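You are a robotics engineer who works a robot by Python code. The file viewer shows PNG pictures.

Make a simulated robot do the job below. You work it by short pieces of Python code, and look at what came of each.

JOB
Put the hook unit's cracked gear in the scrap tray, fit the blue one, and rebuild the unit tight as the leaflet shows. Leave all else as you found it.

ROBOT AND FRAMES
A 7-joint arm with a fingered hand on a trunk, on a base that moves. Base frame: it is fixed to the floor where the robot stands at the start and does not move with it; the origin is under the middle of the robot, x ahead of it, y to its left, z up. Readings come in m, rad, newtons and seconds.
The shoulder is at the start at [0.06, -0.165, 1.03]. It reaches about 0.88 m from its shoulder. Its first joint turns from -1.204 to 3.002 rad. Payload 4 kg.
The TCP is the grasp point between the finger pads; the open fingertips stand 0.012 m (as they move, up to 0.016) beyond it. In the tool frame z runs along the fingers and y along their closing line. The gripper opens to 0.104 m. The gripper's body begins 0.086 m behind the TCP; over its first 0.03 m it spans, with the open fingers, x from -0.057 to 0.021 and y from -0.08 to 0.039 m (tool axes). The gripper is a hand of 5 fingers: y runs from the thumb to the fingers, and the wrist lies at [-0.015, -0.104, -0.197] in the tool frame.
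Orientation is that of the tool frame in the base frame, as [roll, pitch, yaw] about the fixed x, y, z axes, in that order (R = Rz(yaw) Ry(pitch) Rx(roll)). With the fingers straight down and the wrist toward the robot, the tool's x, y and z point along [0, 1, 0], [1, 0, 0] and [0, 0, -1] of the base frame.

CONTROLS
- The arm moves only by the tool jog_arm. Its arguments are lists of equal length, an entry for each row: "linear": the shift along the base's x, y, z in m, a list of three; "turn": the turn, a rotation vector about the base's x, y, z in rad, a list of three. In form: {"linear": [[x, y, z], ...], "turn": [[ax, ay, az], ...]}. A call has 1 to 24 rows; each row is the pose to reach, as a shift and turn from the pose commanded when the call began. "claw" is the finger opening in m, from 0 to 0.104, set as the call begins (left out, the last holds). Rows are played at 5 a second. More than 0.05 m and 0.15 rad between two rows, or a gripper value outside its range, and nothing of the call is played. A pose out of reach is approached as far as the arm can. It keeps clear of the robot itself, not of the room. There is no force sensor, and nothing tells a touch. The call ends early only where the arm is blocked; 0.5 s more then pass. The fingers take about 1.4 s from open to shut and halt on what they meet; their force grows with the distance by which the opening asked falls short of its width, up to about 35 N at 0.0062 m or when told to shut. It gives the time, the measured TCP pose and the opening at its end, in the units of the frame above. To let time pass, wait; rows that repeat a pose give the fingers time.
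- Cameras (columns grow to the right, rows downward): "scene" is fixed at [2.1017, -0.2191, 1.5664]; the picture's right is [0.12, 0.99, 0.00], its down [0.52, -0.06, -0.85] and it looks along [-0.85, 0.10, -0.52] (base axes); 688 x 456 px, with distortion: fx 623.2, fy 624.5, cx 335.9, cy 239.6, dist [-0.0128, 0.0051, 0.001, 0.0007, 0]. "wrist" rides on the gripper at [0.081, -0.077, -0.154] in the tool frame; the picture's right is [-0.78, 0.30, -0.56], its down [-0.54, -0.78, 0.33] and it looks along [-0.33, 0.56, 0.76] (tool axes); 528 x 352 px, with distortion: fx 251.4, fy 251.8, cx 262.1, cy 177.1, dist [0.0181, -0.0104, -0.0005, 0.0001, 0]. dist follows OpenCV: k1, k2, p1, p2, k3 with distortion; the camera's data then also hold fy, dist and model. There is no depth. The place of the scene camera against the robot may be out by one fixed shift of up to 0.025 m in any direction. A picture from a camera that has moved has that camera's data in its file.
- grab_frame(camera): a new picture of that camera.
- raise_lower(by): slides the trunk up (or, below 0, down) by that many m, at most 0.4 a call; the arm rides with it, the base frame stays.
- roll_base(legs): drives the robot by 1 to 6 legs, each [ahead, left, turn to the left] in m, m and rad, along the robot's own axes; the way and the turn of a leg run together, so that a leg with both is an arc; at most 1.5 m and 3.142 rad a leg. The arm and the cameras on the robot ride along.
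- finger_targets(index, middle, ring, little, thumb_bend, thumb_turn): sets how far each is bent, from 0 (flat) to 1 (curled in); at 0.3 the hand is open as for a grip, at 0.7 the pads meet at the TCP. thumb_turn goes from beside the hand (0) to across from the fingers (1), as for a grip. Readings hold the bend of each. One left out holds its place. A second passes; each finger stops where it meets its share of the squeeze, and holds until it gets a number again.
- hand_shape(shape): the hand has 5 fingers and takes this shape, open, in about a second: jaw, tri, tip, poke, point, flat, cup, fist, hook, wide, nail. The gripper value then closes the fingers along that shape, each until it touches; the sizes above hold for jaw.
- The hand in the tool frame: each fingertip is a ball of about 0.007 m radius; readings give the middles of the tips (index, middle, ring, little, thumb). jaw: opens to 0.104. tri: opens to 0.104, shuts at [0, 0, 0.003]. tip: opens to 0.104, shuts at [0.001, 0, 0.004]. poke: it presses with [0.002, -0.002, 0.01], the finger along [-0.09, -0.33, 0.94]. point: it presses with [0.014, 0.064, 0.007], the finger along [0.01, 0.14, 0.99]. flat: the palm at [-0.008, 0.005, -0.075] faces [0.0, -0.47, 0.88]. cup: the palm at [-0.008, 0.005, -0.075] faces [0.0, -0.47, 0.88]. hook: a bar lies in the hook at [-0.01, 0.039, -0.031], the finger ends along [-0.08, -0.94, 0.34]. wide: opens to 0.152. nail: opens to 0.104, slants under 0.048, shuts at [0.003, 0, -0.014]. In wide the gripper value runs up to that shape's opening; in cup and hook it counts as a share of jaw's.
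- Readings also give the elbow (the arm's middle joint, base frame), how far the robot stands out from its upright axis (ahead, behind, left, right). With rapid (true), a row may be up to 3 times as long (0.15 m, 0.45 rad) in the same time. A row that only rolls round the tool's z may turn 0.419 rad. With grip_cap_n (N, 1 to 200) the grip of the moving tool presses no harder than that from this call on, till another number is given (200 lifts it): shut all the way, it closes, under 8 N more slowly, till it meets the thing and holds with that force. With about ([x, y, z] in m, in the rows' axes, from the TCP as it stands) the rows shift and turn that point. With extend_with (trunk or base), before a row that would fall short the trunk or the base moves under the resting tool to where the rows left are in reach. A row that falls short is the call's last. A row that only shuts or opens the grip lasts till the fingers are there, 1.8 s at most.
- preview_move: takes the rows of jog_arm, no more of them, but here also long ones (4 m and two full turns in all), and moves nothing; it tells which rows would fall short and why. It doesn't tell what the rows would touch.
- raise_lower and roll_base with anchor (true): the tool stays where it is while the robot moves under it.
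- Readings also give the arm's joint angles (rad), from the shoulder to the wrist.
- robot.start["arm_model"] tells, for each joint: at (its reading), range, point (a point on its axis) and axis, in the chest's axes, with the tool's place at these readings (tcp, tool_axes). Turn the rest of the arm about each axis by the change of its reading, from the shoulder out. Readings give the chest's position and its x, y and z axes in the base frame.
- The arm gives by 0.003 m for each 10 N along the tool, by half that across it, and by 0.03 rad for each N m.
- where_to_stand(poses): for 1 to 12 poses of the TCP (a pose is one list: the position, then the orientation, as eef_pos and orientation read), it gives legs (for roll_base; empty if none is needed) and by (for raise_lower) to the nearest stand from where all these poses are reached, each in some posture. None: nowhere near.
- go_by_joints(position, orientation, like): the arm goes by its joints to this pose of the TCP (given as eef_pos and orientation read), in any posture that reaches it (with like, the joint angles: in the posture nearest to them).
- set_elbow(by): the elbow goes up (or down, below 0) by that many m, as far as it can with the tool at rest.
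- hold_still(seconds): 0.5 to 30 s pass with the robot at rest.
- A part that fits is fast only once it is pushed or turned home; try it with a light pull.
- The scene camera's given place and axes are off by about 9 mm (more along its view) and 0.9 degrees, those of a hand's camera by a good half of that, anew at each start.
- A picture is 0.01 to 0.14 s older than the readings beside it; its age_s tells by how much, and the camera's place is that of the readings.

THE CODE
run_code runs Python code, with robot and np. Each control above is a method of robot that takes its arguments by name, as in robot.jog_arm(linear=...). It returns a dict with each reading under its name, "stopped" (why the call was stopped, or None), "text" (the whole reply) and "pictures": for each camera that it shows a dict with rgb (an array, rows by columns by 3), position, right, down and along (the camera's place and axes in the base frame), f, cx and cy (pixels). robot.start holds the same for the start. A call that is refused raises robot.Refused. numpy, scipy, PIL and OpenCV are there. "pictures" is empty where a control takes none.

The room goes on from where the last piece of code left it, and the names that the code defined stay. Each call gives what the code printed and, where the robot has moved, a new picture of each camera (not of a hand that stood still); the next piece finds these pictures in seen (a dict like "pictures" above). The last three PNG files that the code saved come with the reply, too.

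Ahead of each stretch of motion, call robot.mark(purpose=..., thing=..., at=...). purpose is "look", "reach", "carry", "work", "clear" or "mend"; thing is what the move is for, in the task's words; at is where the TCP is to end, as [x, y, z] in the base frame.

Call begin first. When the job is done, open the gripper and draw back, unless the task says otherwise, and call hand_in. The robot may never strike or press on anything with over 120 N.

Request:
begin()

```text
The code runs in /workdir/runs/start0.
time: 0.0
eef_pos: [0.6253, 0.0444, 1.0644]
orientation: [-3.141, -0.002, 1.57]
finger_gap: 0.1038
shape: jaw
bend: [0.3, 0.3, 0.3, 0.3, 0.3, 0.97]
fingertips: [[0.0066, 0.0577, 0.0039], [-0.0111, 0.0589, 0.0045], [-0.0283, 0.0599, 0.0001], [-0.0432, 0.0565, -0.0186], [-0.0003, -0.0589, 0.0018]]
joint angles: [1.943, 0.258, -1.41, 1.307, -1.852, 1.585, -2.117]
elbow: [0.3684, -0.234, 1.1594]
trunk travel left (down, up): [-0.525, 0.385]
robot x, y, heading: [0.0008, 0.0005, -0.001]
stands out: [0.7, 0.24, 0.24, 0.306]
chest position: [0.0039, -0.0009, 1.0302]
chest axes: [[1.0, 0.0, -0.0031], [0.0, 1.0, 0.0013], [0.0031, -0.0013, 1.0]]
at 0 s; pictures: scene, wrist
```

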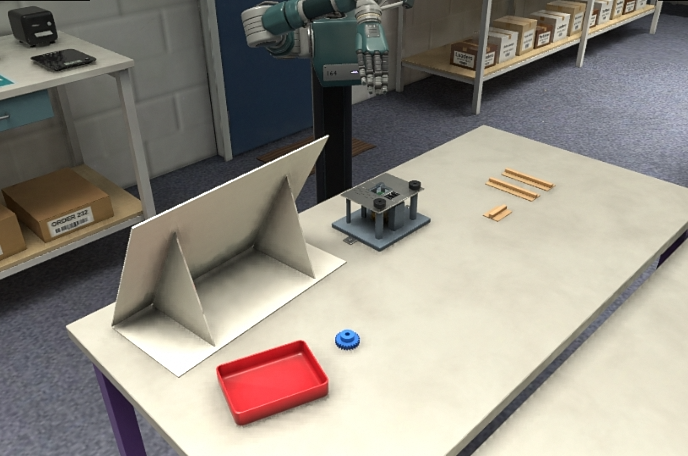

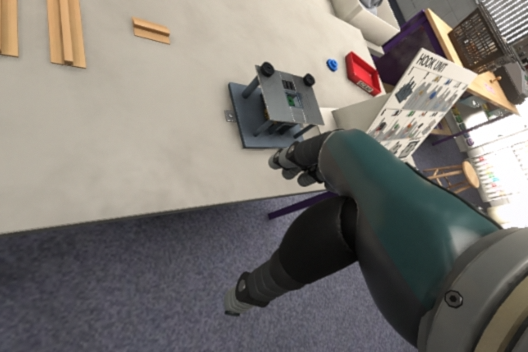

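```python
import numpy as np, cv2
from PIL import Image
print(robot.start.keys())
for k,v in robot.start.items():
    if k not in('pictures',): print(k, v if k!='text' else '')
P=robot.start['pictures']
for c in P:
    print(c,{k:(v if k!='rgb' else v.shape) for k,v in P[c].items()})
def crop(img,x0,y0,x1,y1,s,name):
    im=Image.fromarray(img[y0:y1,x0:x1]).resize(((x1-x0)*s,(y1-y0)*s),Image.BICUBIC); im.save(name)
crop(P['scene']['rgb'],320,150,460,270,8,'a.png')
crop(P['wrist']['rgb'],200,30,480,180,5,'b.png')
crop(P['scene']['rgb'],0,0,688,456,2,'c.png')
```

```text
dict_keys(['stopped', 'text', 'time', 'eef_pos', 'orientation', 'finger_gap', 'shape', 'bend', 'fingertips', 'joint angles', 'elbow', 'trunk travel left (down, up)', 'robot x, y, heading', 'stands out', 'chest position', 'chest axes', 'pictures', 'arm_model'])
stopped None
text 
time 0.0
eef_pos [0.6253, 0.0444, 1.0644]
orientation [-3.141, -0.002, 1.57]
finger_gap 0.1038
shape jaw
bend [0.3, 0.3, 0.3, 0.3, 0.3, 0.97]
fingertips [[0.0066, 0.0577, 0.0039], [-0.0111, 0.0589, 0.0045], [-0.0283, 0.0599, 0.0001], [-0.0432, 0.0565, -0.0186], [-0.0003, -0.0589, 0.0018]]
joint angles [1.943, 0.258, -1.41, 1.307, -1.852, 1.585, -2.117]
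elbow [0.3684, -0.234, 1.1594]
trunk travel left (down, up) [-0.525, 0.385]
robot x, y, heading [0.0008, 0.0005, -0.001]
stands out [0.7, 0.24, 0.24, 0.306]
chest position [0.0039, -0.0009, 1.0302]
chest axes [[1.0, 0.0, -0.0031], [0.0, 1.0, 0.0013], [0.0031, -0.0013, 1.0]]
arm_model {'at': [1.94273, 0.25866, -1.40935, 1.30725, -1.85127, 1.58476, -2.11674], 'range': [[-1.15192, 2.96706], [-0.40143, 2.56563], [-2.56563, 2.56563], [0.03491, 2.51327], [-2.86234, 2.86234], [-2.00713, 2.00713], [-3.00197, 3.00197]], 'point': [[0.0568, -0.0937, 0.0002], [0.0568, -0.1637, 0.0003], [0.1485, -0.1897, 0.0365], [0.3661, -0.2314, 0.1256], [0.424, -0.1537, 0.1645], [0.5119, 0.0323, 0.2351], [0.5453, 0.0323, 0.1914]], 'axis': [[0.0, -1.0, 0.0013], [0.3663, -0.0012, -0.9305], [0.8996, -0.2553, 0.3544], [-0.3998, -0.1542, 0.9036], [0.4043, 0.8551, 0.3247], [-0.6799, 0.5184, -0.5187], [0.6061, -0.0009, -0.7954]], 'slides': [False, False, False, False, False, False, False], 'tcp': [0.6174, 0.0471, 0.0384], 'tool_axes': [[-0.0003, 1.0, -0.0013], [1.0, 0.0003, 0.0054], [0.0054, -0.0013, -1.0]]}
scene {'position': array([ 2.1017, -0.2191,  1.5664]), 'right': array([0.1174, 0.9931, 0.    ]), 'down': array([ 0.5179, -0.0612, -0.8533]), 'along': array([-0.8474,  0.1002, -0.5215]), 'f': 623.2, 'cx': 335.9, 'cy': 239.6, 'fy': 624.5, 'dist': array([-0.0128,  0.0051,  0.001 ,  0.0007,  0.    ]), 'model': 'radial', 'age_s': 0.032, 'rgb': (456, 688, 3)}
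wrist {'position': array([0.5459, 0.1259, 1.2206]), 'right': array([ 0.2976, -0.7764,  0.5554]), 'down': array([-0.7764, -0.5355, -0.3324]), 'along': array([ 0.5555, -0.3323, -0.7623]), 'f': 251.4, 'cx': 262.1, 'cy': 177.1, 'fy': 251.8, 'dist': array([ 0.0181, -0.0104, -0.0005,  0.0001,  0.    ]), 'model': 'radial', 'age_s': 0.048, 'rgb': (352, 528, 3)}
at 0 s; pictures: a.png, b.png, c.png
```

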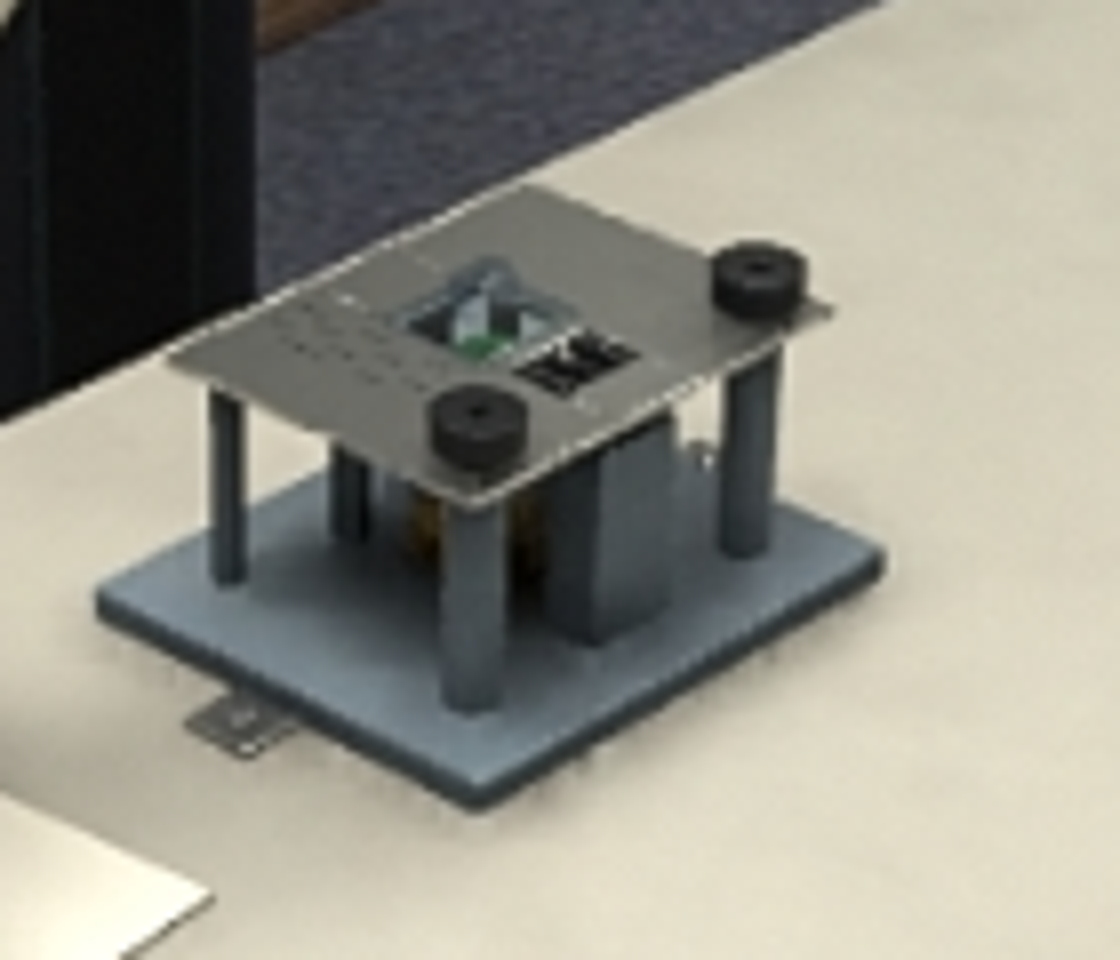

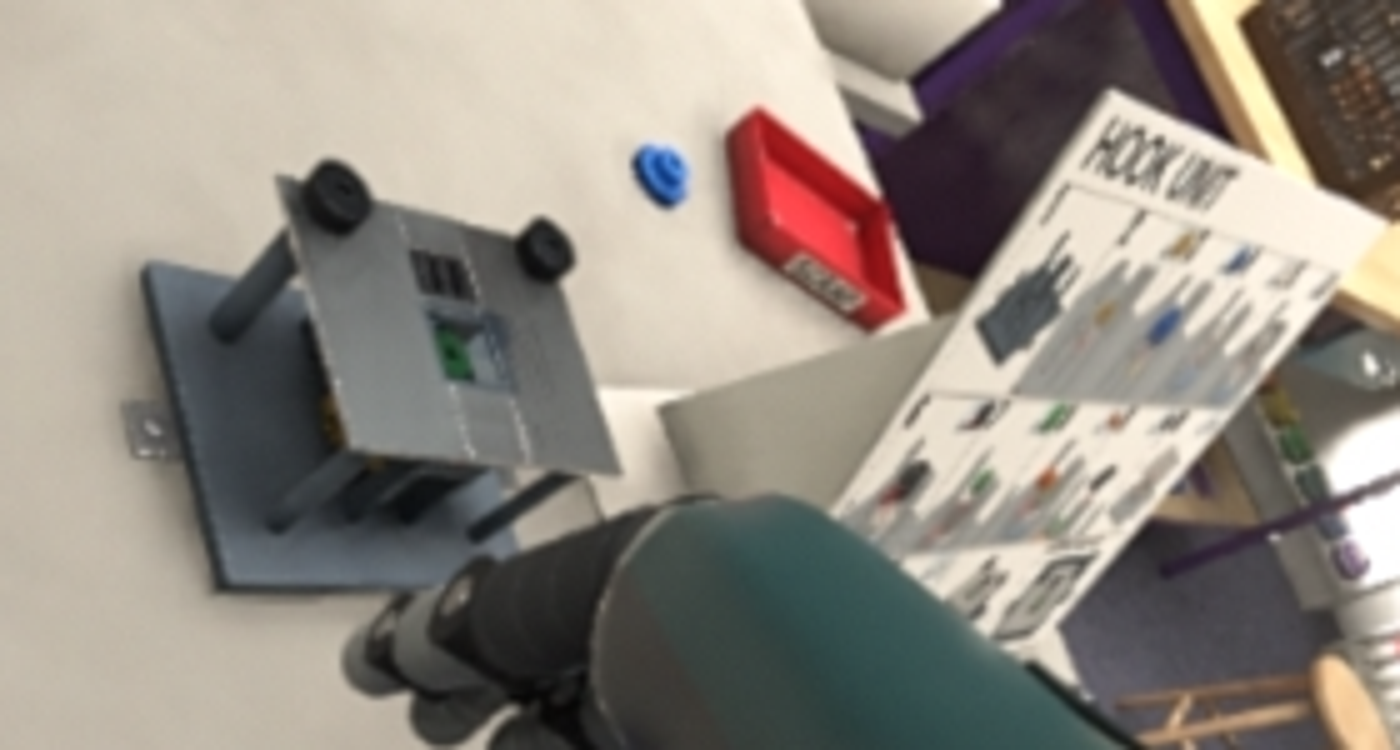

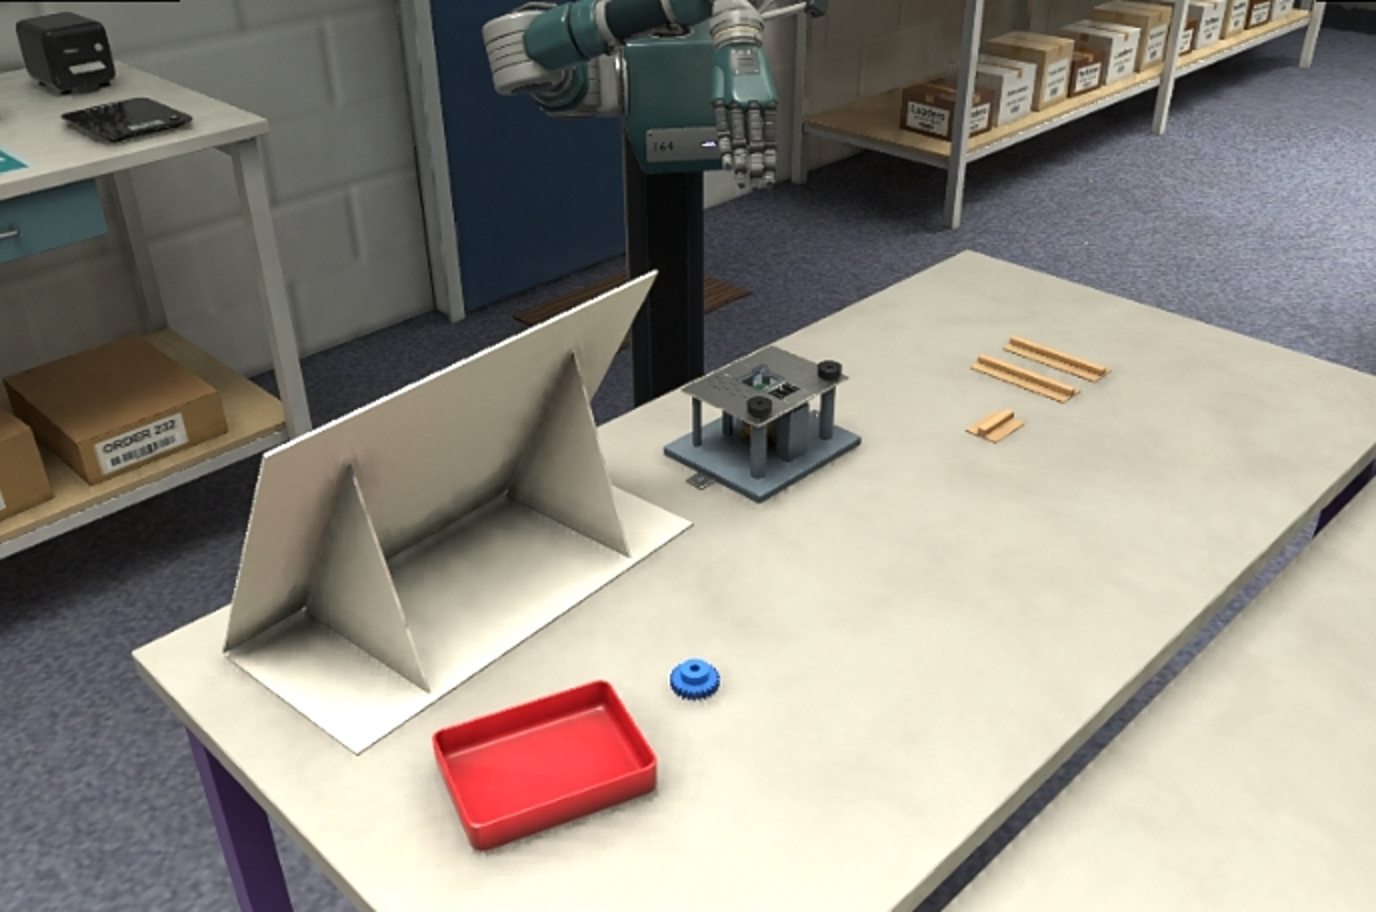

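```python
from scipy.spatial.transform import Rotation as Rot
def camK(c): return np.array([[c['f'],0,c['cx']],[0,c.get('fy',c['f']),c['cy']],[0,0,1.]])
def camR(c):
    M=np.array([c['right'],c['down'],c['along']],float).T
    U,S,Vt=np.linalg.svd(M); return U@Vt
def ray(c,uv):
    p=cv2.undistortPoints(np.array([[uv]],float),camK(c),np.array(c['dist'],float))[0,0]
    d=camR(c)@np.array([p[0],p[1],1.]); return np.array(c['position'],float),d/np.linalg.norm(d)
def proj(c,X):
    X=np.atleast_2d(np.array(X,float)); Xc=(X-np.array(c['position']))@camR(c)
    uv,_=cv2.projectPoints(Xc,np.zeros(3),np.zeros(3),camK(c),np.array(c['dist'],float)); return uv[:,0]
def onz(c,uv,z):
    o,d=ray(c,uv); return o+d*(z-o[2])/d[2]
def tri(obs):
    A=np.zeros((3,3));b=np.zeros(3)
    for c,uv in obs:
        o,d=ray(c,uv);M=np.eye(3)-np.outer(d,d);A+=M;b+=M@o
    X=np.linalg.solve(A,b)
    return X,[np.round(proj(c,X)[0]-np.array(uv),1) for c,uv in obs]
np.set_printoptions(precision=4,suppress=True,linewidth=150)
S0=P['scene'];W0=P['wrist']
def A(x,y): return (320+x/8-0.5,150+y/8-0.5)
def B(x,y): return (200+x/5-0.5,30+y/5-0.5)
def C(x,y): return (x/2-0.5,y/2-0.5)
pts={'nutL':(A(760,268),B(338,192)),'nutR':(A(478,410),B(550,246)),
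'cover FL':(A(833,312),B(277,177)),'cover NL':(A(530,183),B(350,452)),'cover NR':(A(167,358),B(620,473)),
'base FL':(A(885,550),B(148,262)),'gear':(C(695,668),B(668,168)),'leaf top1':(C(657,271),B(1400,222)),'leaf top2':(C(265,455),B(1112,90)),
}
for k,(a,b) in pts.items(): print(k,*tri([(S0,a),(W0,b)]))
```

```text
nutL [0.9193 0.0844 0.9693] [array([-3.2,  0.2]), array([-2.7, -3.6])]
nutR [ 0.985  -0.0005  0.9668] [array([-1.5, -0.2]), array([-1.2, -1.2])]
cover FL [0.923  0.1033 0.9563] [array([-3.8,  0.4]), array([-3. , -4.3])]
cover NL [0.8357 0.0396 0.9588] [array([-2.2, -0.3]), array([-2.3, -2.3])]
cover NR [ 0.9241 -0.07    0.9543] [array([0.1, 0. ]), array([0.1, 0.1])]
base FL [0.9311 0.1207 0.8857] [array([-4. ,  0.5]), array([-3., -4.])]
gear [ 1.2882 -0.1051  0.878 ] [array([-0.7, -0.1]), array([-0.3, -0.3])]
leaf top1 [ 0.9614 -0.1269  1.1388] [array([-14.1, -15.8]), array([-32.9,  -4.6])]
leaf top2 [ 1.3812 -0.3439  1.0955] [array([50. , 39.5]), array([33. ,  3.4])]
at 0 s; pictures: none, as the robot has not moved
```

```python
crop(W0['rgb'],340,30,500,190,6,'a.png')
crop(W0['rgb'],0,0,264,176,5,'b.png')
pts={'leaf TL':(C(657,271),B(1112,90)),'leaf TR':(C(265,455),(476,73)),
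'tray':(C(608,682),B(757,108)),}
for k,(a,b) in pts.items(): print(k,*tri([(S0,a),(W0,b)]))
for z in (0.86,0.87,0.88):
  print(z)
  for n,uv in dict(t1=C(133,655),t2=C(968,250),t3=C(1376,378),t4=C(915,910),b1=C(226,655),b2=C(358,752),b3=C(692,523),tray1=C(483,848),tray2=C(655,788),gear=C(695,685),r1=C(995,428),r2=C(1025,380),r3=C(1058,360),base=C(760,500)).items():
    print(n,onz(S0,uv,z))
  for n,uv in dict(e1=(0,234),e2=(320,189),r1=(152,32)).items(): print(n,onz(W0,uv,z))
```

```text
leaf TL [ 1.0116 -0.1019  1.1232] [array([1.7, 1.1]), array([2.3, 0.8])]
leaf TR [ 1.3204 -0.41    1.1186] [array([4.3, 4.9]), array([4.2, 0.2])]
tray [ 1.3512 -0.1588  0.9141] [array([14.5,  3.5]), array([5.9, 4.8])]
0.86
t1 [ 1.1917 -0.5936  0.86  ]
t2 [0.3255 0.4542 0.86  ]
t3 [0.8121 0.8252 0.86  ]
t4 [1.5417 0.0167 0.86  ]
b1 [ 1.2014 -0.5114  0.86  ]
b2 [ 1.3384 -0.3833  0.86  ]
b3 [ 1.0399 -0.0737  0.86  ]
tray1 [ 1.4503 -0.2824  0.86  ]
tray2 [ 1.4053 -0.1507  0.86  ]
gear [ 1.2896 -0.1039  0.86  ]
r1 [0.882  0.3038 0.86  ]
r2 [0.7669 0.3828 0.86  ]
r3 [0.7168 0.4456 0.86  ]
base [1.0045 0.0036 0.86  ]
e1 [0.5644 0.2156 0.86  ]
e2 [ 0.8717 -0.1715  0.86  ]
r1 [0.9315 0.264  0.86  ]
0.87
t1 [ 1.2046 -0.5883  0.87  ]
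t2 [0.3506 0.4447 0.87  ]
t3 [0.8304 0.8104 0.87  ]
t4 [1.5497 0.0134 0.87  ]
b1 [ 1.2141 -0.5072  0.87  ]
b2 [ 1.3492 -0.3809  0.87  ]
b3 [ 1.0549 -0.0757  0.87  ]
tray1 [ 1.4596 -0.2815  0.87  ]
tray2 [ 1.4151 -0.1517  0.87  ]
gear [ 1.301  -0.1056  0.87  ]
r1 [0.8993 0.2964 0.87  ]
r2 [0.7858 0.3743 0.87  ]
r3 [0.7364 0.4362 0.87  ]
base [1.0201 0.0005 0.87  ]
e1 [0.5639 0.2131 0.87  ]
e2 [ 0.8626 -0.1633  0.87  ]
r1 [0.9208 0.2602 0.87  ]
0.88
t1 [ 1.2175 -0.583   0.88  ]
t2 [0.3758 0.4351 0.88  ]
t3 [0.8486 0.7956 0.88  ]
t4 [1.5576 0.01   0.88  ]
b1 [ 1.2269 -0.5031  0.88  ]
b2 [ 1.36   -0.3786  0.88  ]
b3 [ 1.0699 -0.0778  0.88  ]
tray1 [ 1.4688 -0.2806  0.88  ]
tray2 [ 1.425  -0.1526  0.88  ]
gear [ 1.3125 -0.1072  0.88  ]
r1 [0.9165 0.289  0.88  ]
r2 [0.8047 0.3658 0.88  ]
r3 [0.756  0.4268 0.88  ]
base [ 1.0356 -0.0027  0.88  ]
e1 [0.5634 0.2106 0.88  ]
e2 [ 0.8536 -0.155   0.88  ]
r1 [0.9101 0.2564 0.88  ]
at 0 s; pictures: a.png, b.png
```

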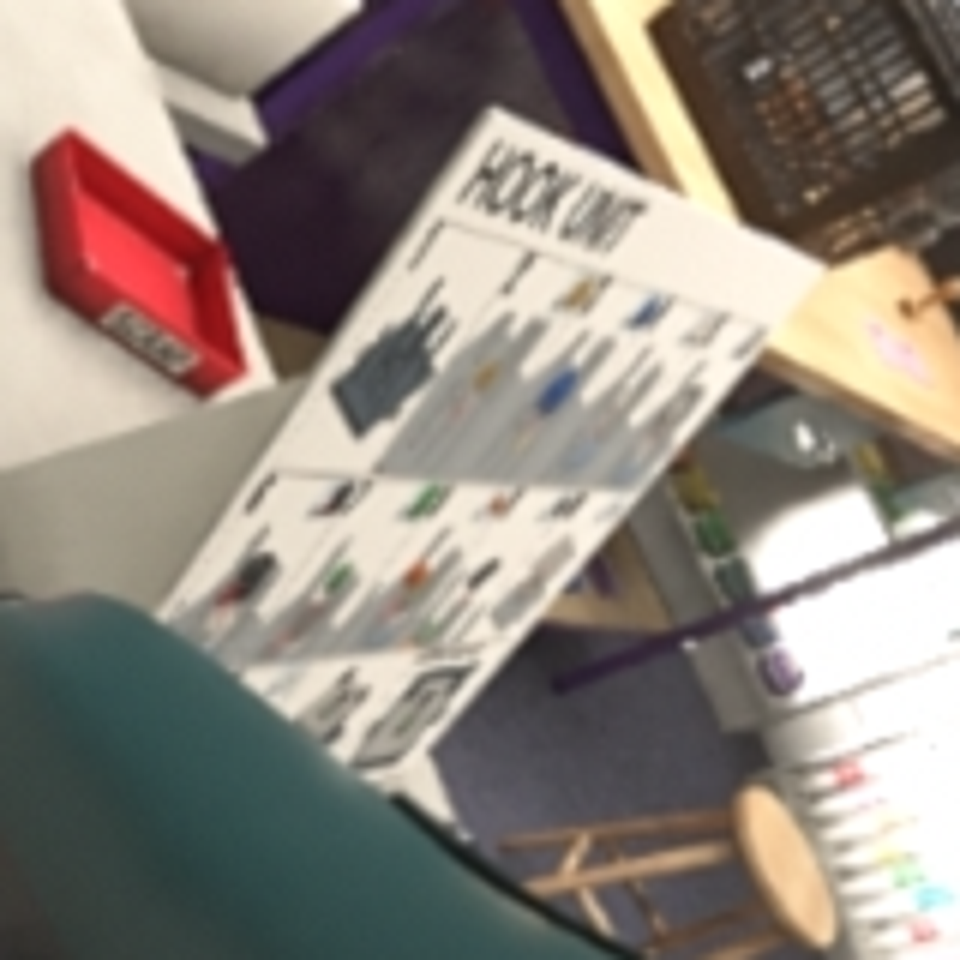

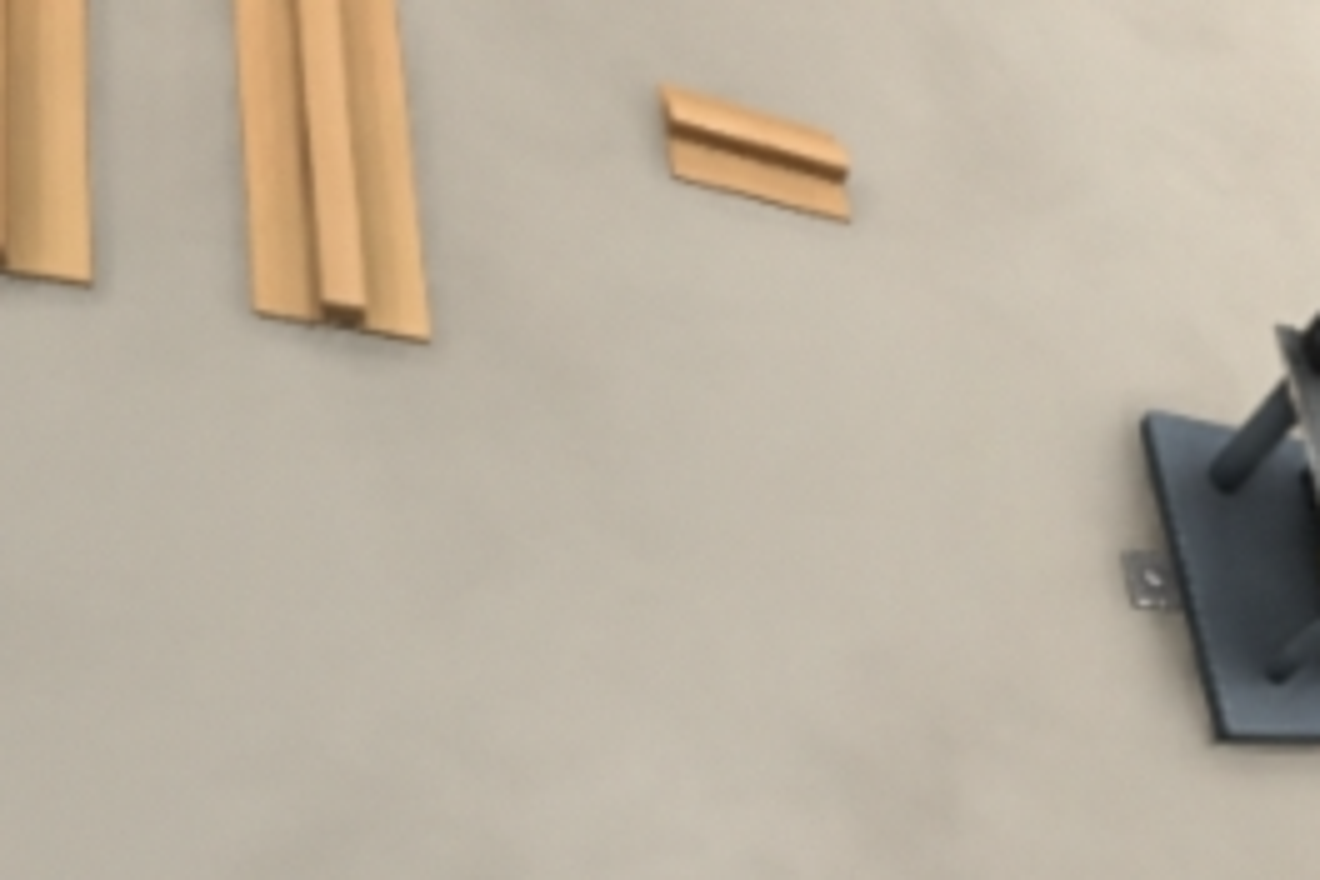

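```python
import pickle,os
from scipy.optimize import least_squares
AM=robot.start['arm_model']
q0=np.array(AM['at']);RNG=np.array(AM['range']);JP=np.array(AM['point']);JA=np.array(AM['axis']);JA/=np.linalg.norm(JA,axis=1)[:,None]
T0=np.array(AM['tcp']);U,_,Vt=np.linalg.svd(np.array(AM['tool_axes']).T);TR0=U@Vt
def fk(q,full=False):
    R=np.eye(3);t=np.zeros(3);pts=[];axs=[]
    for i in range(7):
        pts.append(R@JP[i]+t);axs.append(R@JA[i])
        Ri=Rot.from_rotvec(JA[i]*(q[i]-q0[i])).as_matrix()
        t=R@(JP[i]-Ri@JP[i])+t;R=R@Ri
    if full: return R@T0+t,R@TR0,np.array(pts),np.array(axs)
    return R@T0+t,R@TR0
def ik(p,R,qi,it=200):
    q=np.array(qi,float)
    mid=RNG.mean(1);half=(RNG[:,1]-RNG[:,0])/2
    for k in range(it):
        t,Rr,pts,axs=fk(q,True)
        e=np.r_[p-t,0.3*Rot.from_matrix(R@Rr.T).as_rotvec()]
        J=np.vstack([np.cross(axs,t-pts).T,0.3*axs.T])
        Ji=J.T@np.linalg.inv(J@J.T+1e-4*np.eye(6))
        g=-((q-mid)/half)**5/half*0.05
        dq=Ji@e+(np.eye(7)-Ji@J)@g*(k<it-20)
        n=np.abs(dq).max()
        if n>0.2:dq*=0.2/n
        q=np.clip(q+dq,RNG[:,0]+.02,RNG[:,1]-.02)
        if n<1e-4:break
    t,Rr=fk(q)
    return q,np.linalg.norm(p-t),np.linalg.norm(Rot.from_matrix(R@Rr.T).as_rotvec())
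def Rof(r): return Rot.from_euler('xyz',r['orientation']).as_matrix()
R0=Rof(robot.start);p0=np.array(robot.start['eef_pos'])
CP=R0.T@(W0['position']-p0);CR=R0.T@camR(W0)
print(CP,CR.T)
def wcam(p,R):
    M=R@CR;c={k:W0[k] for k in('f','fy','cx','cy','dist')}
    c.update(position=p+R@CP,right=M[:,0],down=M[:,1],along=M[:,2]);return c
# leaflet plane
TL=np.array([1.0116,-0.1019,1.1232]);TRr=np.array([1.3204,-0.41,1.1186])
BR=onz(S0,C(226,650),0.875);print(BR,TRr-BR,np.linalg.norm(TRr-BR))
ex=(TRr-TL);ex[2]=0;Lw=np.linalg.norm(ex);ex/=Lw
ey=BR-TRr;ey-=ex*(ey@ex);Lh=np.linalg.norm(ey);ey/=Lh;nl=np.cross(ey,ex)
print(Lw,Lh,ex,ey,nl)
def rect(c,O,ex,ey,w,h,res,interp=cv2.INTER_CUBIC):
    X,Y=np.meshgrid(np.arange(int(w/res))*res,np.arange(int(h/res))*res)
    Pn=O+X[...,None]*ex+Y[...,None]*ey
    Xc=(Pn-np.array(c['position']))@camR(c);x=Xc[...,0]/Xc[...,2];y=Xc[...,1]/Xc[...,2]
    k1,k2,p1,p2,k3=c['dist'];r2=np.minimum(x*x+y*y,3);d=1+k1*r2+k2*r2*r2
    u=(x*d+2*p1*x*y+p2*(r2+2*x*x))*c['f']+c['cx'];v=(y*d+p1*(r2+2*y*y)+2*p2*x*y)*c['fy']+c['cy']
    u[Xc[...,2]<=0]=-100
    return cv2.remap(c['rgb'],u.astype('f4'),v.astype('f4'),interp)
Image.fromarray(rect(W0,TL-0.03*ex-0.03*ey,ex,ey,Lw+.06,Lh+.06,0.0005)).save('a.png')
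g1=robot.grab_frame(camera='wrist');print(g1.keys());print(np.abs(g1['pictures']['wrist']['rgb'].astype(int)-W0['rgb']).mean())
```

```text
[ 0.0817 -0.0796 -0.156 ] [[-0.7751  0.298  -0.5572]
 [-0.5367 -0.7758  0.3318]
 [-0.3334  0.5562  0.7612]]
[ 1.2135 -0.5064  0.875 ] [0.1069 0.0964 0.2436] 0.2829573807918013
0.43621445413924553 0.2828560035870762 [ 0.7079 -0.7063  0.    ] [-0.359  -0.3598 -0.8612] [-0.6083 -0.6097  0.5082]
dict_keys(['stopped', 'text', 'taken', 'pictures'])
5.158491879017447
at 0 s; pictures: a.png
```

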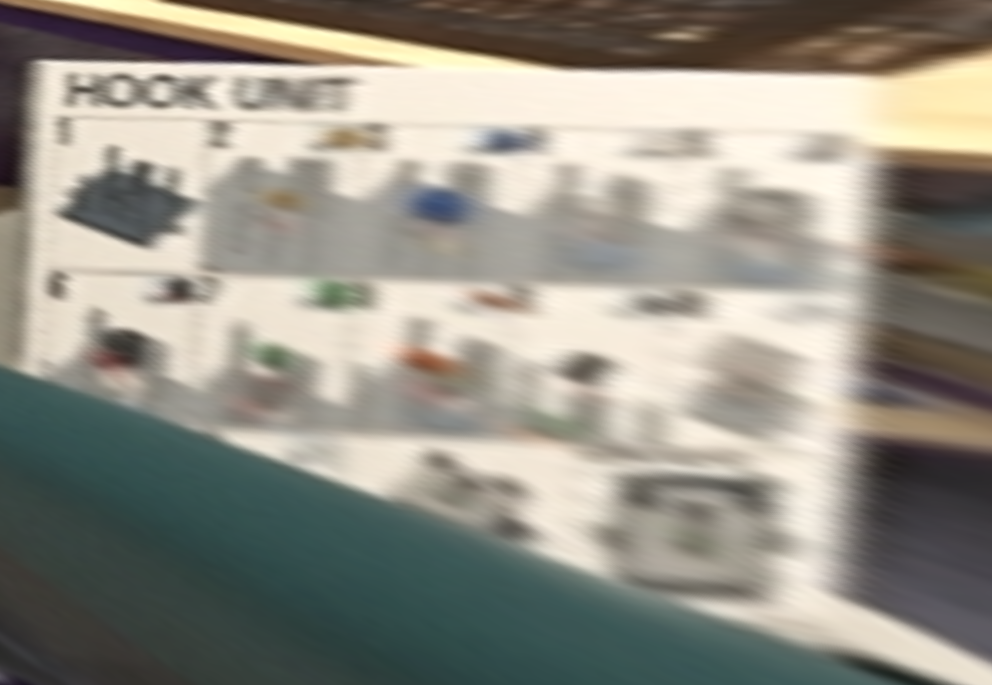

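```python
def Rdown(yaw): # yaw: heading of tool y
    return Rot.from_euler('z',yaw).as_matrix()@np.array([[0,1,0],[1,0,0],[0,0,-1.]])
import time
t=time.time()
for dz in (-0.05,-0.2,-0.3,-0.4):
  for (x,y) in ((0.4,-0.15),(0.5,-0.3),(0.5,-0.15),(0.5,0.05),(0.6,-0.15),(0.6,0.05),(0.7,-0.15)):
    p=np.array([x,y,dz])
    q=q0.copy()
    for s in np.linspace(0,1,6): q,e1,e2=ik(T0+(p-T0)*s,Rdown(0.0),q,40)
    qc=q.copy();res=[]
    if e1>.002 or e2>.01: print(dz,x,y,'x');continue
    for sg in(-1,1):
        q=qc.copy();a=0
        while abs(a)<3.5:
            qn,e1,e2=ik(p,Rdown(a+sg*0.15),q,30)
            if e1>.002 or e2>.01 or np.abs(qn-q).max()>0.8:break
            q=qn;a+=sg*0.15
        res.append(round(np.degrees(a)))
    print(dz,x,y,res,np.round(qc,2),np.round(fk(qc,True)[2][3],2))
print(time.time()-t)
```

```text
-0.05 0.4 -0.15 [-206, 43] [ 2.07  1.13 -1.51  2.39 -1.67  1.56 -1.89] [ 0.2  -0.46  0.08]
-0.05 0.5 -0.3 [-146, 17] [ 1.92  1.33 -1.51  1.97 -1.72  1.39 -2.49] [ 0.15 -0.49  0.04]
-0.05 0.5 -0.15 [-206, 34] [ 1.98  1.   -1.57  2.08 -1.78  1.46 -2.05] [ 0.24 -0.44  0.08]
-0.05 0.5 0.05 [-120, 60] [ 2.03  0.41 -1.63  1.89 -1.77  1.5  -1.65] [ 0.34 -0.28  0.14]
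-0.05 0.6 -0.15 [-120, 26] [ 1.91  0.83 -1.6   1.71 -1.81  1.36 -2.23] [ 0.29 -0.4   0.08]
-0.05 0.6 0.05 [-86, 43] [ 1.94  0.33 -1.64  1.53 -1.82  1.4  -1.91] [ 0.36 -0.26  0.12]
-0.05 0.7 -0.15 [-95, 17] [ 1.85  0.61 -1.59  1.25 -1.79  1.26 -2.46] [ 0.34 -0.34  0.08]
-0.2 0.4 -0.15 x
-0.2 0.5 -0.3 [-206, 17] [ 1.63  1.41 -1.65  2.07 -2.01  1.06 -2.36] [ 0.13 -0.5   0.  ]
-0.2 0.5 -0.15 [-206, 43] [ 1.69  1.04 -1.72  2.19 -2.16  1.26 -1.88] [ 0.24 -0.45  0.02]
-0.2 0.5 0.05 [-206, 60] [ 1.77  0.4  -1.8   1.99 -2.11  1.4  -1.45] [ 0.37 -0.28  0.06]
-0.2 0.6 -0.15 [-146, 34] [ 1.66  0.87 -1.71  1.81 -2.09  1.14 -2.06] [ 0.29 -0.41  0.02]
-0.2 0.6 0.05 [-103, 52] [ 1.71  0.35 -1.77  1.63 -2.09  1.26 -1.73] [ 0.38 -0.26  0.04]
-0.2 0.7 -0.15 [-103, 26] [ 1.63  0.66 -1.68  1.36 -1.97  1.04 -2.3 ] [ 0.34 -0.36  0.02]
-0.3 0.4 -0.15 [-206, 52] [ 1.45  1.14 -1.89  2.46 -2.6   1.27 -1.6 ] [ 0.21 -0.46 -0.02]
-0.3 0.5 -0.3 [-206, 17] [ 1.44  1.37 -1.75  2.02 -2.26  0.84 -2.2 ] [ 0.14 -0.49 -0.01]
-0.3 0.5 -0.15 [-206, 43] [ 1.48  1.01 -1.82  2.13 -2.44  1.13 -1.75] [ 0.25 -0.44 -0.02]
-0.3 0.5 0.05 [-206, 60] [ 1.58  0.37 -1.9   1.94 -2.35  1.33 -1.37] [ 0.38 -0.27 -0.  ]
-0.3 0.6 -0.15 [-206, 34] [ 1.49  0.84 -1.78  1.76 -2.29  1.   -1.94] [ 0.3  -0.4  -0.02]
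-0.3 0.6 0.05 [-112, 52] [ 1.54  0.32 -1.84  1.58 -2.27  1.17 -1.64] [ 0.39 -0.25 -0.01]
-0.3 0.7 -0.15 [-95, 26] [ 1.48  0.63 -1.74  1.31 -2.1   0.88 -2.21] [ 0.34 -0.35 -0.03]
-0.4 0.4 -0.15 x
-0.4 0.5 -0.3 [-206, 26] [ 1.22  1.26 -1.81  1.88 -2.55  0.67 -1.98] [ 0.17 -0.48 -0.05]
-0.4 0.5 -0.15 [-206, 43] [ 1.27  0.93 -1.87  1.98 -2.69  1.01 -1.63] [ 0.26 -0.42 -0.07]
-0.4 0.5 0.05 [-206, 69] [ 1.38  0.33 -1.99  1.8  -2.56  1.25 -1.31] [ 0.38 -0.26 -0.07]
-0.4 0.6 -0.15 [-146, 34] [ 1.31  0.77 -1.82  1.62 -2.48  0.86 -1.83] [ 0.31 -0.39 -0.07]
-0.4 0.6 0.05 [-95, 52] [ 1.37  0.27 -1.91  1.44 -2.44  1.05 -1.57] [ 0.38 -0.24 -0.07]
-0.4 0.7 -0.15 [-86, 17] [ 1.32  0.55 -1.79  1.15 -2.21  0.71 -2.15] [ 0.35 -0.32 -0.08]
9.690179109573364
at 0 s; pictures: none, as the robot has not moved
```

```python
for n,uv in dict(benchleg=C(305,432),benchleg2=C(165,330),pal1=C(515,320),pal2=C(750,293),pal3=C(620,350),door=C(462,318),shelf=C(955,228)).items(): print(n,onz(S0,uv,0))
handpoly=np.array([(215,325),(218,285),(265,250),(285,205),(292,188),(262,168),(268,140),(330,122),(372,126),(440,178),(528,222),(528,352),(340,352),(335,275),(280,305),(245,325)],np.int32)
mask=np.zeros((352,528),np.uint8);cv2.fillPoly(mask,[handpoly],1)
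dist_free=cv2.distanceTransform(np.pad(1-mask,1),cv2.DIST_L2,5)[1:-1,1:-1]
HP=np.array([[x,y,z] for x in(-.058,.024) for y in(-.068,.074) for z in(.011,-.05)]+[[x,y,-.129] for x in(-.058,.024) for y in(-.09,.03)]+[list(CP+d) for d in .03*np.r_[np.eye(3),-np.eye(3)]]+[list(np.array([-.015,-.104,-.197])+d) for d in .05*np.r_[np.eye(3),-np.eye(3)]])
gx,gy=np.meshgrid(np.linspace(0.01,Lw-0.01,15),np.linspace(0.03,Lh-.01,8));G=TL+gx.reshape(-1,1)*ex+gy.reshape(-1,1)*ey
def pj(p,R,X):
    Xc=(X-(p+R@CP))@(R@CR);z=np.maximum(Xc[:,2],1e-3);return np.c_[Xc[:,0]/z*251.4+262,Xc[:,1]/z*251.8+177]
def resol(p,R):
    a=pj(p,R,G);b=(pj(p,R,G+1e-3*ex)-a);c=(pj(p,R,G+1e-3*ey)-a)
    s=np.linalg.svd(np.stack([b,c],2),compute_uv=False)[:,1]
    ins=(a[:,0]>0)&(a[:,0]<527)&(a[:,1]>0)&(a[:,1]<351)
    d=np.where(ins,dist_free[np.clip(a[:,1],0,351).astype(int),np.clip(a[:,0],0,527).astype(int)],0)
    return s*np.clip(d/8,0,1)
from scipy.optimize import differential_evolution
Lc=TL+ex*Lw/2+ey*Lh/2
def dec(x,N):
    R=Rot.from_rotvec(x[3:6]).as_matrix()@Rdown(np.radians(20))
    cam=Lc+x[0]*ex+x[1]*ey+x[2]*nl
    return [cam-R@CP+ex*x[6]*k for k in np.linspace(-1,1,N)],R
def cost(x,N):
    ps,R=dec(x,N)
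    r=np.max([resol(p,R) for p in ps],0)
    cl=min(((ps[0]+HP@R.T-TL)@nl).min()-0.055,0)
    return np.mean(1/(r+0.15))+50*abs(cl)+0.04*np.linalg.norm(x[3:6])
t=time.time()
for N in(3,):
  for seed in (0,1):
    o=differential_evolution(cost,[(-.2,.2),(-.3,.3),(.1,.4),(-1,1),(-1,1),(-1.3,1),(0,.2)],args=(N,),seed=seed,maxiter=60,popsize=12,polish=False)
    ps,R=dec(o.x,N);r=np.max([resol(p,R) for p in ps],0)
    print(N,o.x,o.fun,ps,'\n',R,'\n',np.round(r.reshape(8,15),1),time.time()-t)
```

```text
benchleg [-0.7915 -0.8317  0.    ]
benchleg2 [-1.4844 -1.336   0.    ]
pal1 [-1.43   -0.2868  0.    ]
pal2 [-1.5516  0.4612  0.    ]
pal3 [-1.181   0.0144  0.    ]
door [-1.4644 -0.4481  0.    ]
shelf [-2.0535  1.2967 -0.    ]
3 [-0.0376  0.0335  0.2481  0.4527 -0.6249  0.1503  0.1551] 0.8591805014860636 [array([ 0.9946, -0.3077,  1.0298]), array([ 1.1044, -0.4172,  1.0298]), array([ 1.2142, -0.5267,  1.0298])] 
 [[-0.5283  0.6632  0.5302]
 [ 0.8379  0.306   0.4521]
 [ 0.1376  0.683  -0.7173]] 
 [[0.9 0.9 0.8 0.8 1.  1.  0.9 0.8 0.8 1.1 1.  0.9 0.8 0.8 0.7]
 [1.  1.  0.9 1.2 1.1 1.  1.  0.9 1.2 1.1 1.1 1.  0.9 0.9 0.8]
 [1.1 1.  1.  1.3 1.2 1.1 1.1 1.  0.9 1.2 1.2 1.1 1.  0.9 0.8]
 [1.2 1.1 1.1 1.  1.3 1.2 1.1 1.1 1.  1.3 1.2 1.2 1.1 1.  0.9]
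 [1.3 1.2 1.1 1.  1.4 1.3 1.2 1.1 1.  0.9 1.3 1.2 1.1 1.  0.9]
 [1.3 1.2 1.1 1.  0.9 1.3 1.2 1.1 1.  0.9 1.4 1.3 1.2 1.1 1. ]
 [1.4 1.2 1.1 1.  0.9 1.4 1.3 1.2 1.1 1.  1.4 1.3 1.2 1.1 1. ]
 [1.4 1.3 1.2 1.  0.9 0.9 1.3 1.2 1.1 1.  0.9 1.3 1.2 1.1 1. ]] 12.31661081314087
3 [-0.0267 -0.012   0.2508  0.4901 -0.3794 -0.1332  0.1344] 0.8363346091367758 [array([ 1.0061, -0.3394,  1.0215]), array([ 1.1012, -0.4344,  1.0215]), array([ 1.1964, -0.5293,  1.0215])] 
 [[-0.2829  0.878   0.3861]
 [ 0.8958  0.098   0.4335]
 [ 0.3428  0.4685 -0.8143]] 
 [[0.9 1.3 1.1 1.  0.9 1.3 1.2 1.1 1.  0.9 1.3 1.1 1.  0.9 0.9]
 [1.4 1.3 1.2 1.1 1.  1.3 1.2 1.1 1.  1.4 1.3 1.2 1.1 1.  0.9]
 [1.4 1.3 1.2 1.1 1.  1.3 1.2 1.1 1.  1.4 1.3 1.2 1.1 1.  0.9]
 [1.4 1.3 1.2 1.1 1.  1.3 1.2 1.1 1.1 1.4 1.3 1.2 1.1 1.  0.9]
 [1.4 1.2 1.1 1.1 1.  1.3 1.2 1.1 1.  1.4 1.2 1.2 1.1 1.  0.9]
 [1.3 1.2 1.1 1.  0.9 1.3 1.2 1.1 1.  1.3 1.2 1.1 1.  0.9 0.8]
 [1.3 1.2 1.1 1.  0.9 1.2 1.1 1.  0.9 1.3 1.2 1.1 1.  0.9 0.8]
 [1.2 1.1 1.  0.9 0.8 1.2 1.  1.  0.9 1.2 1.1 1.  0.9 0.8 0.8]] 24.619085550308228
at 0 s; pictures: none, as the robot has not moved
```

```python
LOG=[];PICS={}
class St: pass
st=St();st.r=robot.start;st.p=p0.copy();st.R=R0.copy()
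def upd(r,sync=False):
    st.r=r
    if sync: st.p=np.array(r['eef_pos'],float);st.R=Rof(r)
    LOG.append({k:v for k,v in r.items() if k not in('pictures','text')})
    return r
def show(r=None):
    r=r or st.r
    print('t',r['time'],'stop',r['stopped'],'pos',r['eef_pos'],'err mm',np.round((np.array(r['eef_pos'])-st.p)*1000,1),'rot err',np.round(Rot.from_matrix(Rof(r)@st.R.T).as_rotvec(),3),'gap',r['finger_gap'],'q',r['joint angles'],'elbow',r['elbow'],'chest',r['chest position'])
def rows_for(wps,dl=0.04,da=0.12,ease=True):
    # wps: list of (p,R); returns absolute poses, evenly spread, eased at both ends
    pts=[(st.p,st.R)]+[(np.array(p,float),R) for p,R in wps]
    L=[max(np.linalg.norm(b[0]-a[0])/dl,np.linalg.norm(Rot.from_matrix(b[1]@a[1].T).as_rotvec())/da,1e-6) for a,b in zip(pts,pts[1:])]
    cum=np.r_[0,np.cumsum(L)];tot=cum[-1]
    if ease and tot>2:
        n=int(np.ceil(tot+1));w=np.ones(n);w[0]=w[-1]=0.5
    else:
        n=max(1,int(np.ceil(tot-1e-6)));w=np.ones(n)
    ss=np.cumsum(w)/w.sum()*tot;out=[]
    for s in ss:
        i=min(np.searchsorted(cum,s-1e-9)-1,len(L)-1);i=max(i,0);f=(s-cum[i])/L[i];a,b=pts[i],pts[i+1]
        out.append((a[0]+f*(b[0]-a[0]),Rot.from_rotvec(f*Rot.from_matrix(b[1]@a[1].T).as_rotvec()).as_matrix()@a[1]))
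    return out
def rel(rows): return dict(linear=[[float(x) for x in p-st.p] for p,R in rows],turn=[[float(x) for x in Rot.from_matrix(R@st.R.T).as_rotvec()] for p,R in rows])
def play(rows,**kw):
    for i in range(0,len(rows),24):
        ch=rows[i:i+24]
        r=robot.jog_arm(**rel(ch),**kw);upd(r)
        st.p,st.R=ch[-1][0].copy(),ch[-1][1].copy()
        if r['stopped']:
            print('STOPPED',r['text']);upd(r,True);break
    return r
def move(wps,dl=0.04,da=0.12,**kw):
    r=play(rows_for(wps,dl,da),**kw);show(r);return r
def preview(wps):
    r=robot.preview_move(**rel([(np.array(p,float),R) for p,R in wps]));print(r['text']);return r
def snap(name,cam='wrist',n=6):
    fr=[robot.grab_frame(camera=cam)['pictures'][cam] for i in range(n)]
    c=dict(fr[-1]);c['rgb']=np.clip(np.mean([f['rgb'].astype('f4') for f in fr],0)+.5,0,255).astype('u1')
    c['tcp']=np.array(st.r['eef_pos']);c['R']=Rof(st.r);c['tips']=st.r['fingertips']
    PICS[name]=c;return c
def ortho(M):
    U,_,Vt=np.linalg.svd(np.array(M,float));return U@Vt
S1=snap('S1','scene',8);W1=snap('W1','wrist',8)
RL=ortho([[-0.2829,0.878,0.3861],[0.8958,0.098,0.4335],[0.3428,0.4685,-0.8143]])
PL=[np.array([1.0061,-0.3394,1.0215]),np.array([1.1012,-0.4344,1.0215]),np.array([1.1964,-0.5293,1.0215])]
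q=q0
for p in PL:
    q,e1,e2=ik(p-np.array([0.32,-0.38,1.03]),RL,q);print(q,e1,e2,fk(q,True)[2][3])
robot.mark(purpose='look',thing='leaflet',at=[float(x) for x in PL[0]])
r=upd(robot.roll_base(legs=[[0.32,-0.38,0.0]]),True);print(r['text'])
preview([(p,RL) for p in PL])
```

```text
[ 1.6924  0.577  -1.4554  1.6152 -2.2713  0.811  -1.8837] 1.8194007492926707e-08 1.0531670372662745e-07 [ 0.35   -0.3324  0.0396]
[ 1.7284  0.5746 -1.549   1.1887 -1.7906  0.5538 -2.4377] 9.300916478538984e-08 4.5878223359588666e-07 [ 0.3491 -0.3316  0.0483]
[ 1.6615  0.2083 -0.8755  0.1682 -1.5311  0.7619 -2.982 ] 0.020644610798218336 0.5662366264222379 [ 0.3899 -0.2189  0.0445]
time: 3.3
eef_pos: [0.9445, -0.336, 1.0639]
orientation: [-3.141, -0.002, 1.572]
finger_gap: 0.1038
shape: jaw
bend: [0.3, 0.3, 0.3, 0.3, 0.3, 0.97]
fingertips: [[0.0066, 0.0577, 0.0039], [-0.0111, 0.0589, 0.0045], [-0.0283, 0.0599, 0.0001], [-0.0432, 0.0565, -0.0186], [-0.0003, -0.0589, 0.0018]]
joint angles: [1.943, 0.258, -1.408, 1.306, -1.85, 1.585, -2.117]
elbow: [0.69, -0.6117, 1.1533]
trunk travel left (down, up): [-0.525, 0.385]
robot x, y, heading: [0.3194, -0.3791, 0.002]
stands out: [0.701, 0.24, 0.24, 0.306]
chest position: [0.3232, -0.382, 1.0293]
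chest axes: [[1.0, 0.0013, -0.0033], [-0.0012, 1.0, 0.0015], [0.0033, -0.0015, 1.0]]
would fall short: row 3 (row 3: joint 7 at its end (1 is at the shoulder); short by 0.048 m and 0.0 rad; the last pose is in reach with the trunk moved by 0.05 m; with extend_with the robot looks for a place from which the rows are in reach)
fingertips at the last pose, as now bent (base frame): [[1.246, -0.515, 1.05], [1.252, -0.53, 1.043], [1.255, -0.547, 1.041], [1.251, -0.569, 1.05], [1.145, -0.533, 0.994]]
at 3 s; pictures: scene, wrist
```

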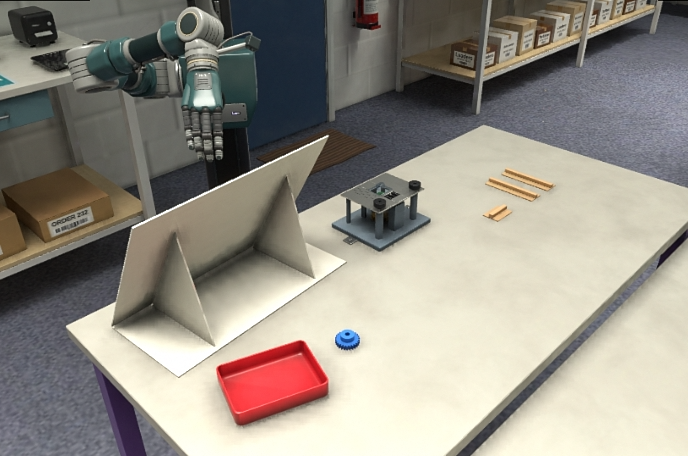

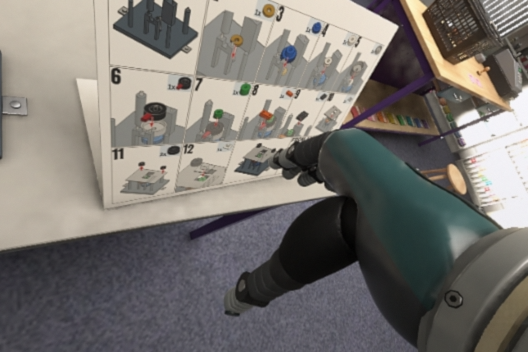

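```python
W2=snap('W2','wrist',10);S2=snap('S2','scene',4)
crop(W2['rgb'],70,0,410,220,4,'b.png')
Image.fromarray(rect(W2,TL-0.03*ex-0.03*ey,ex,ey,Lw+.06,Lh+.06,0.00033,cv2.INTER_LANCZOS4)).save('a.png')
print(tri([(W1,(476,73.5)),(W2,(398,25))]), tri([(S1,C(265,455)),(W2,(398,25))]))
print(onz(W2,(104,208),0.872))
```

```text
(array([ 1.3613, -0.4319,  1.1072]), [array([ 0.5, -0.5]), array([-0.7,  0.9])]) (array([ 1.3119, -0.4152,  1.1209]), [array([1.2, 0.7]), array([1.4, 0.2])])
[ 0.9503 -0.2266  0.872 ]
at 3 s; pictures: b.png, a.png
```

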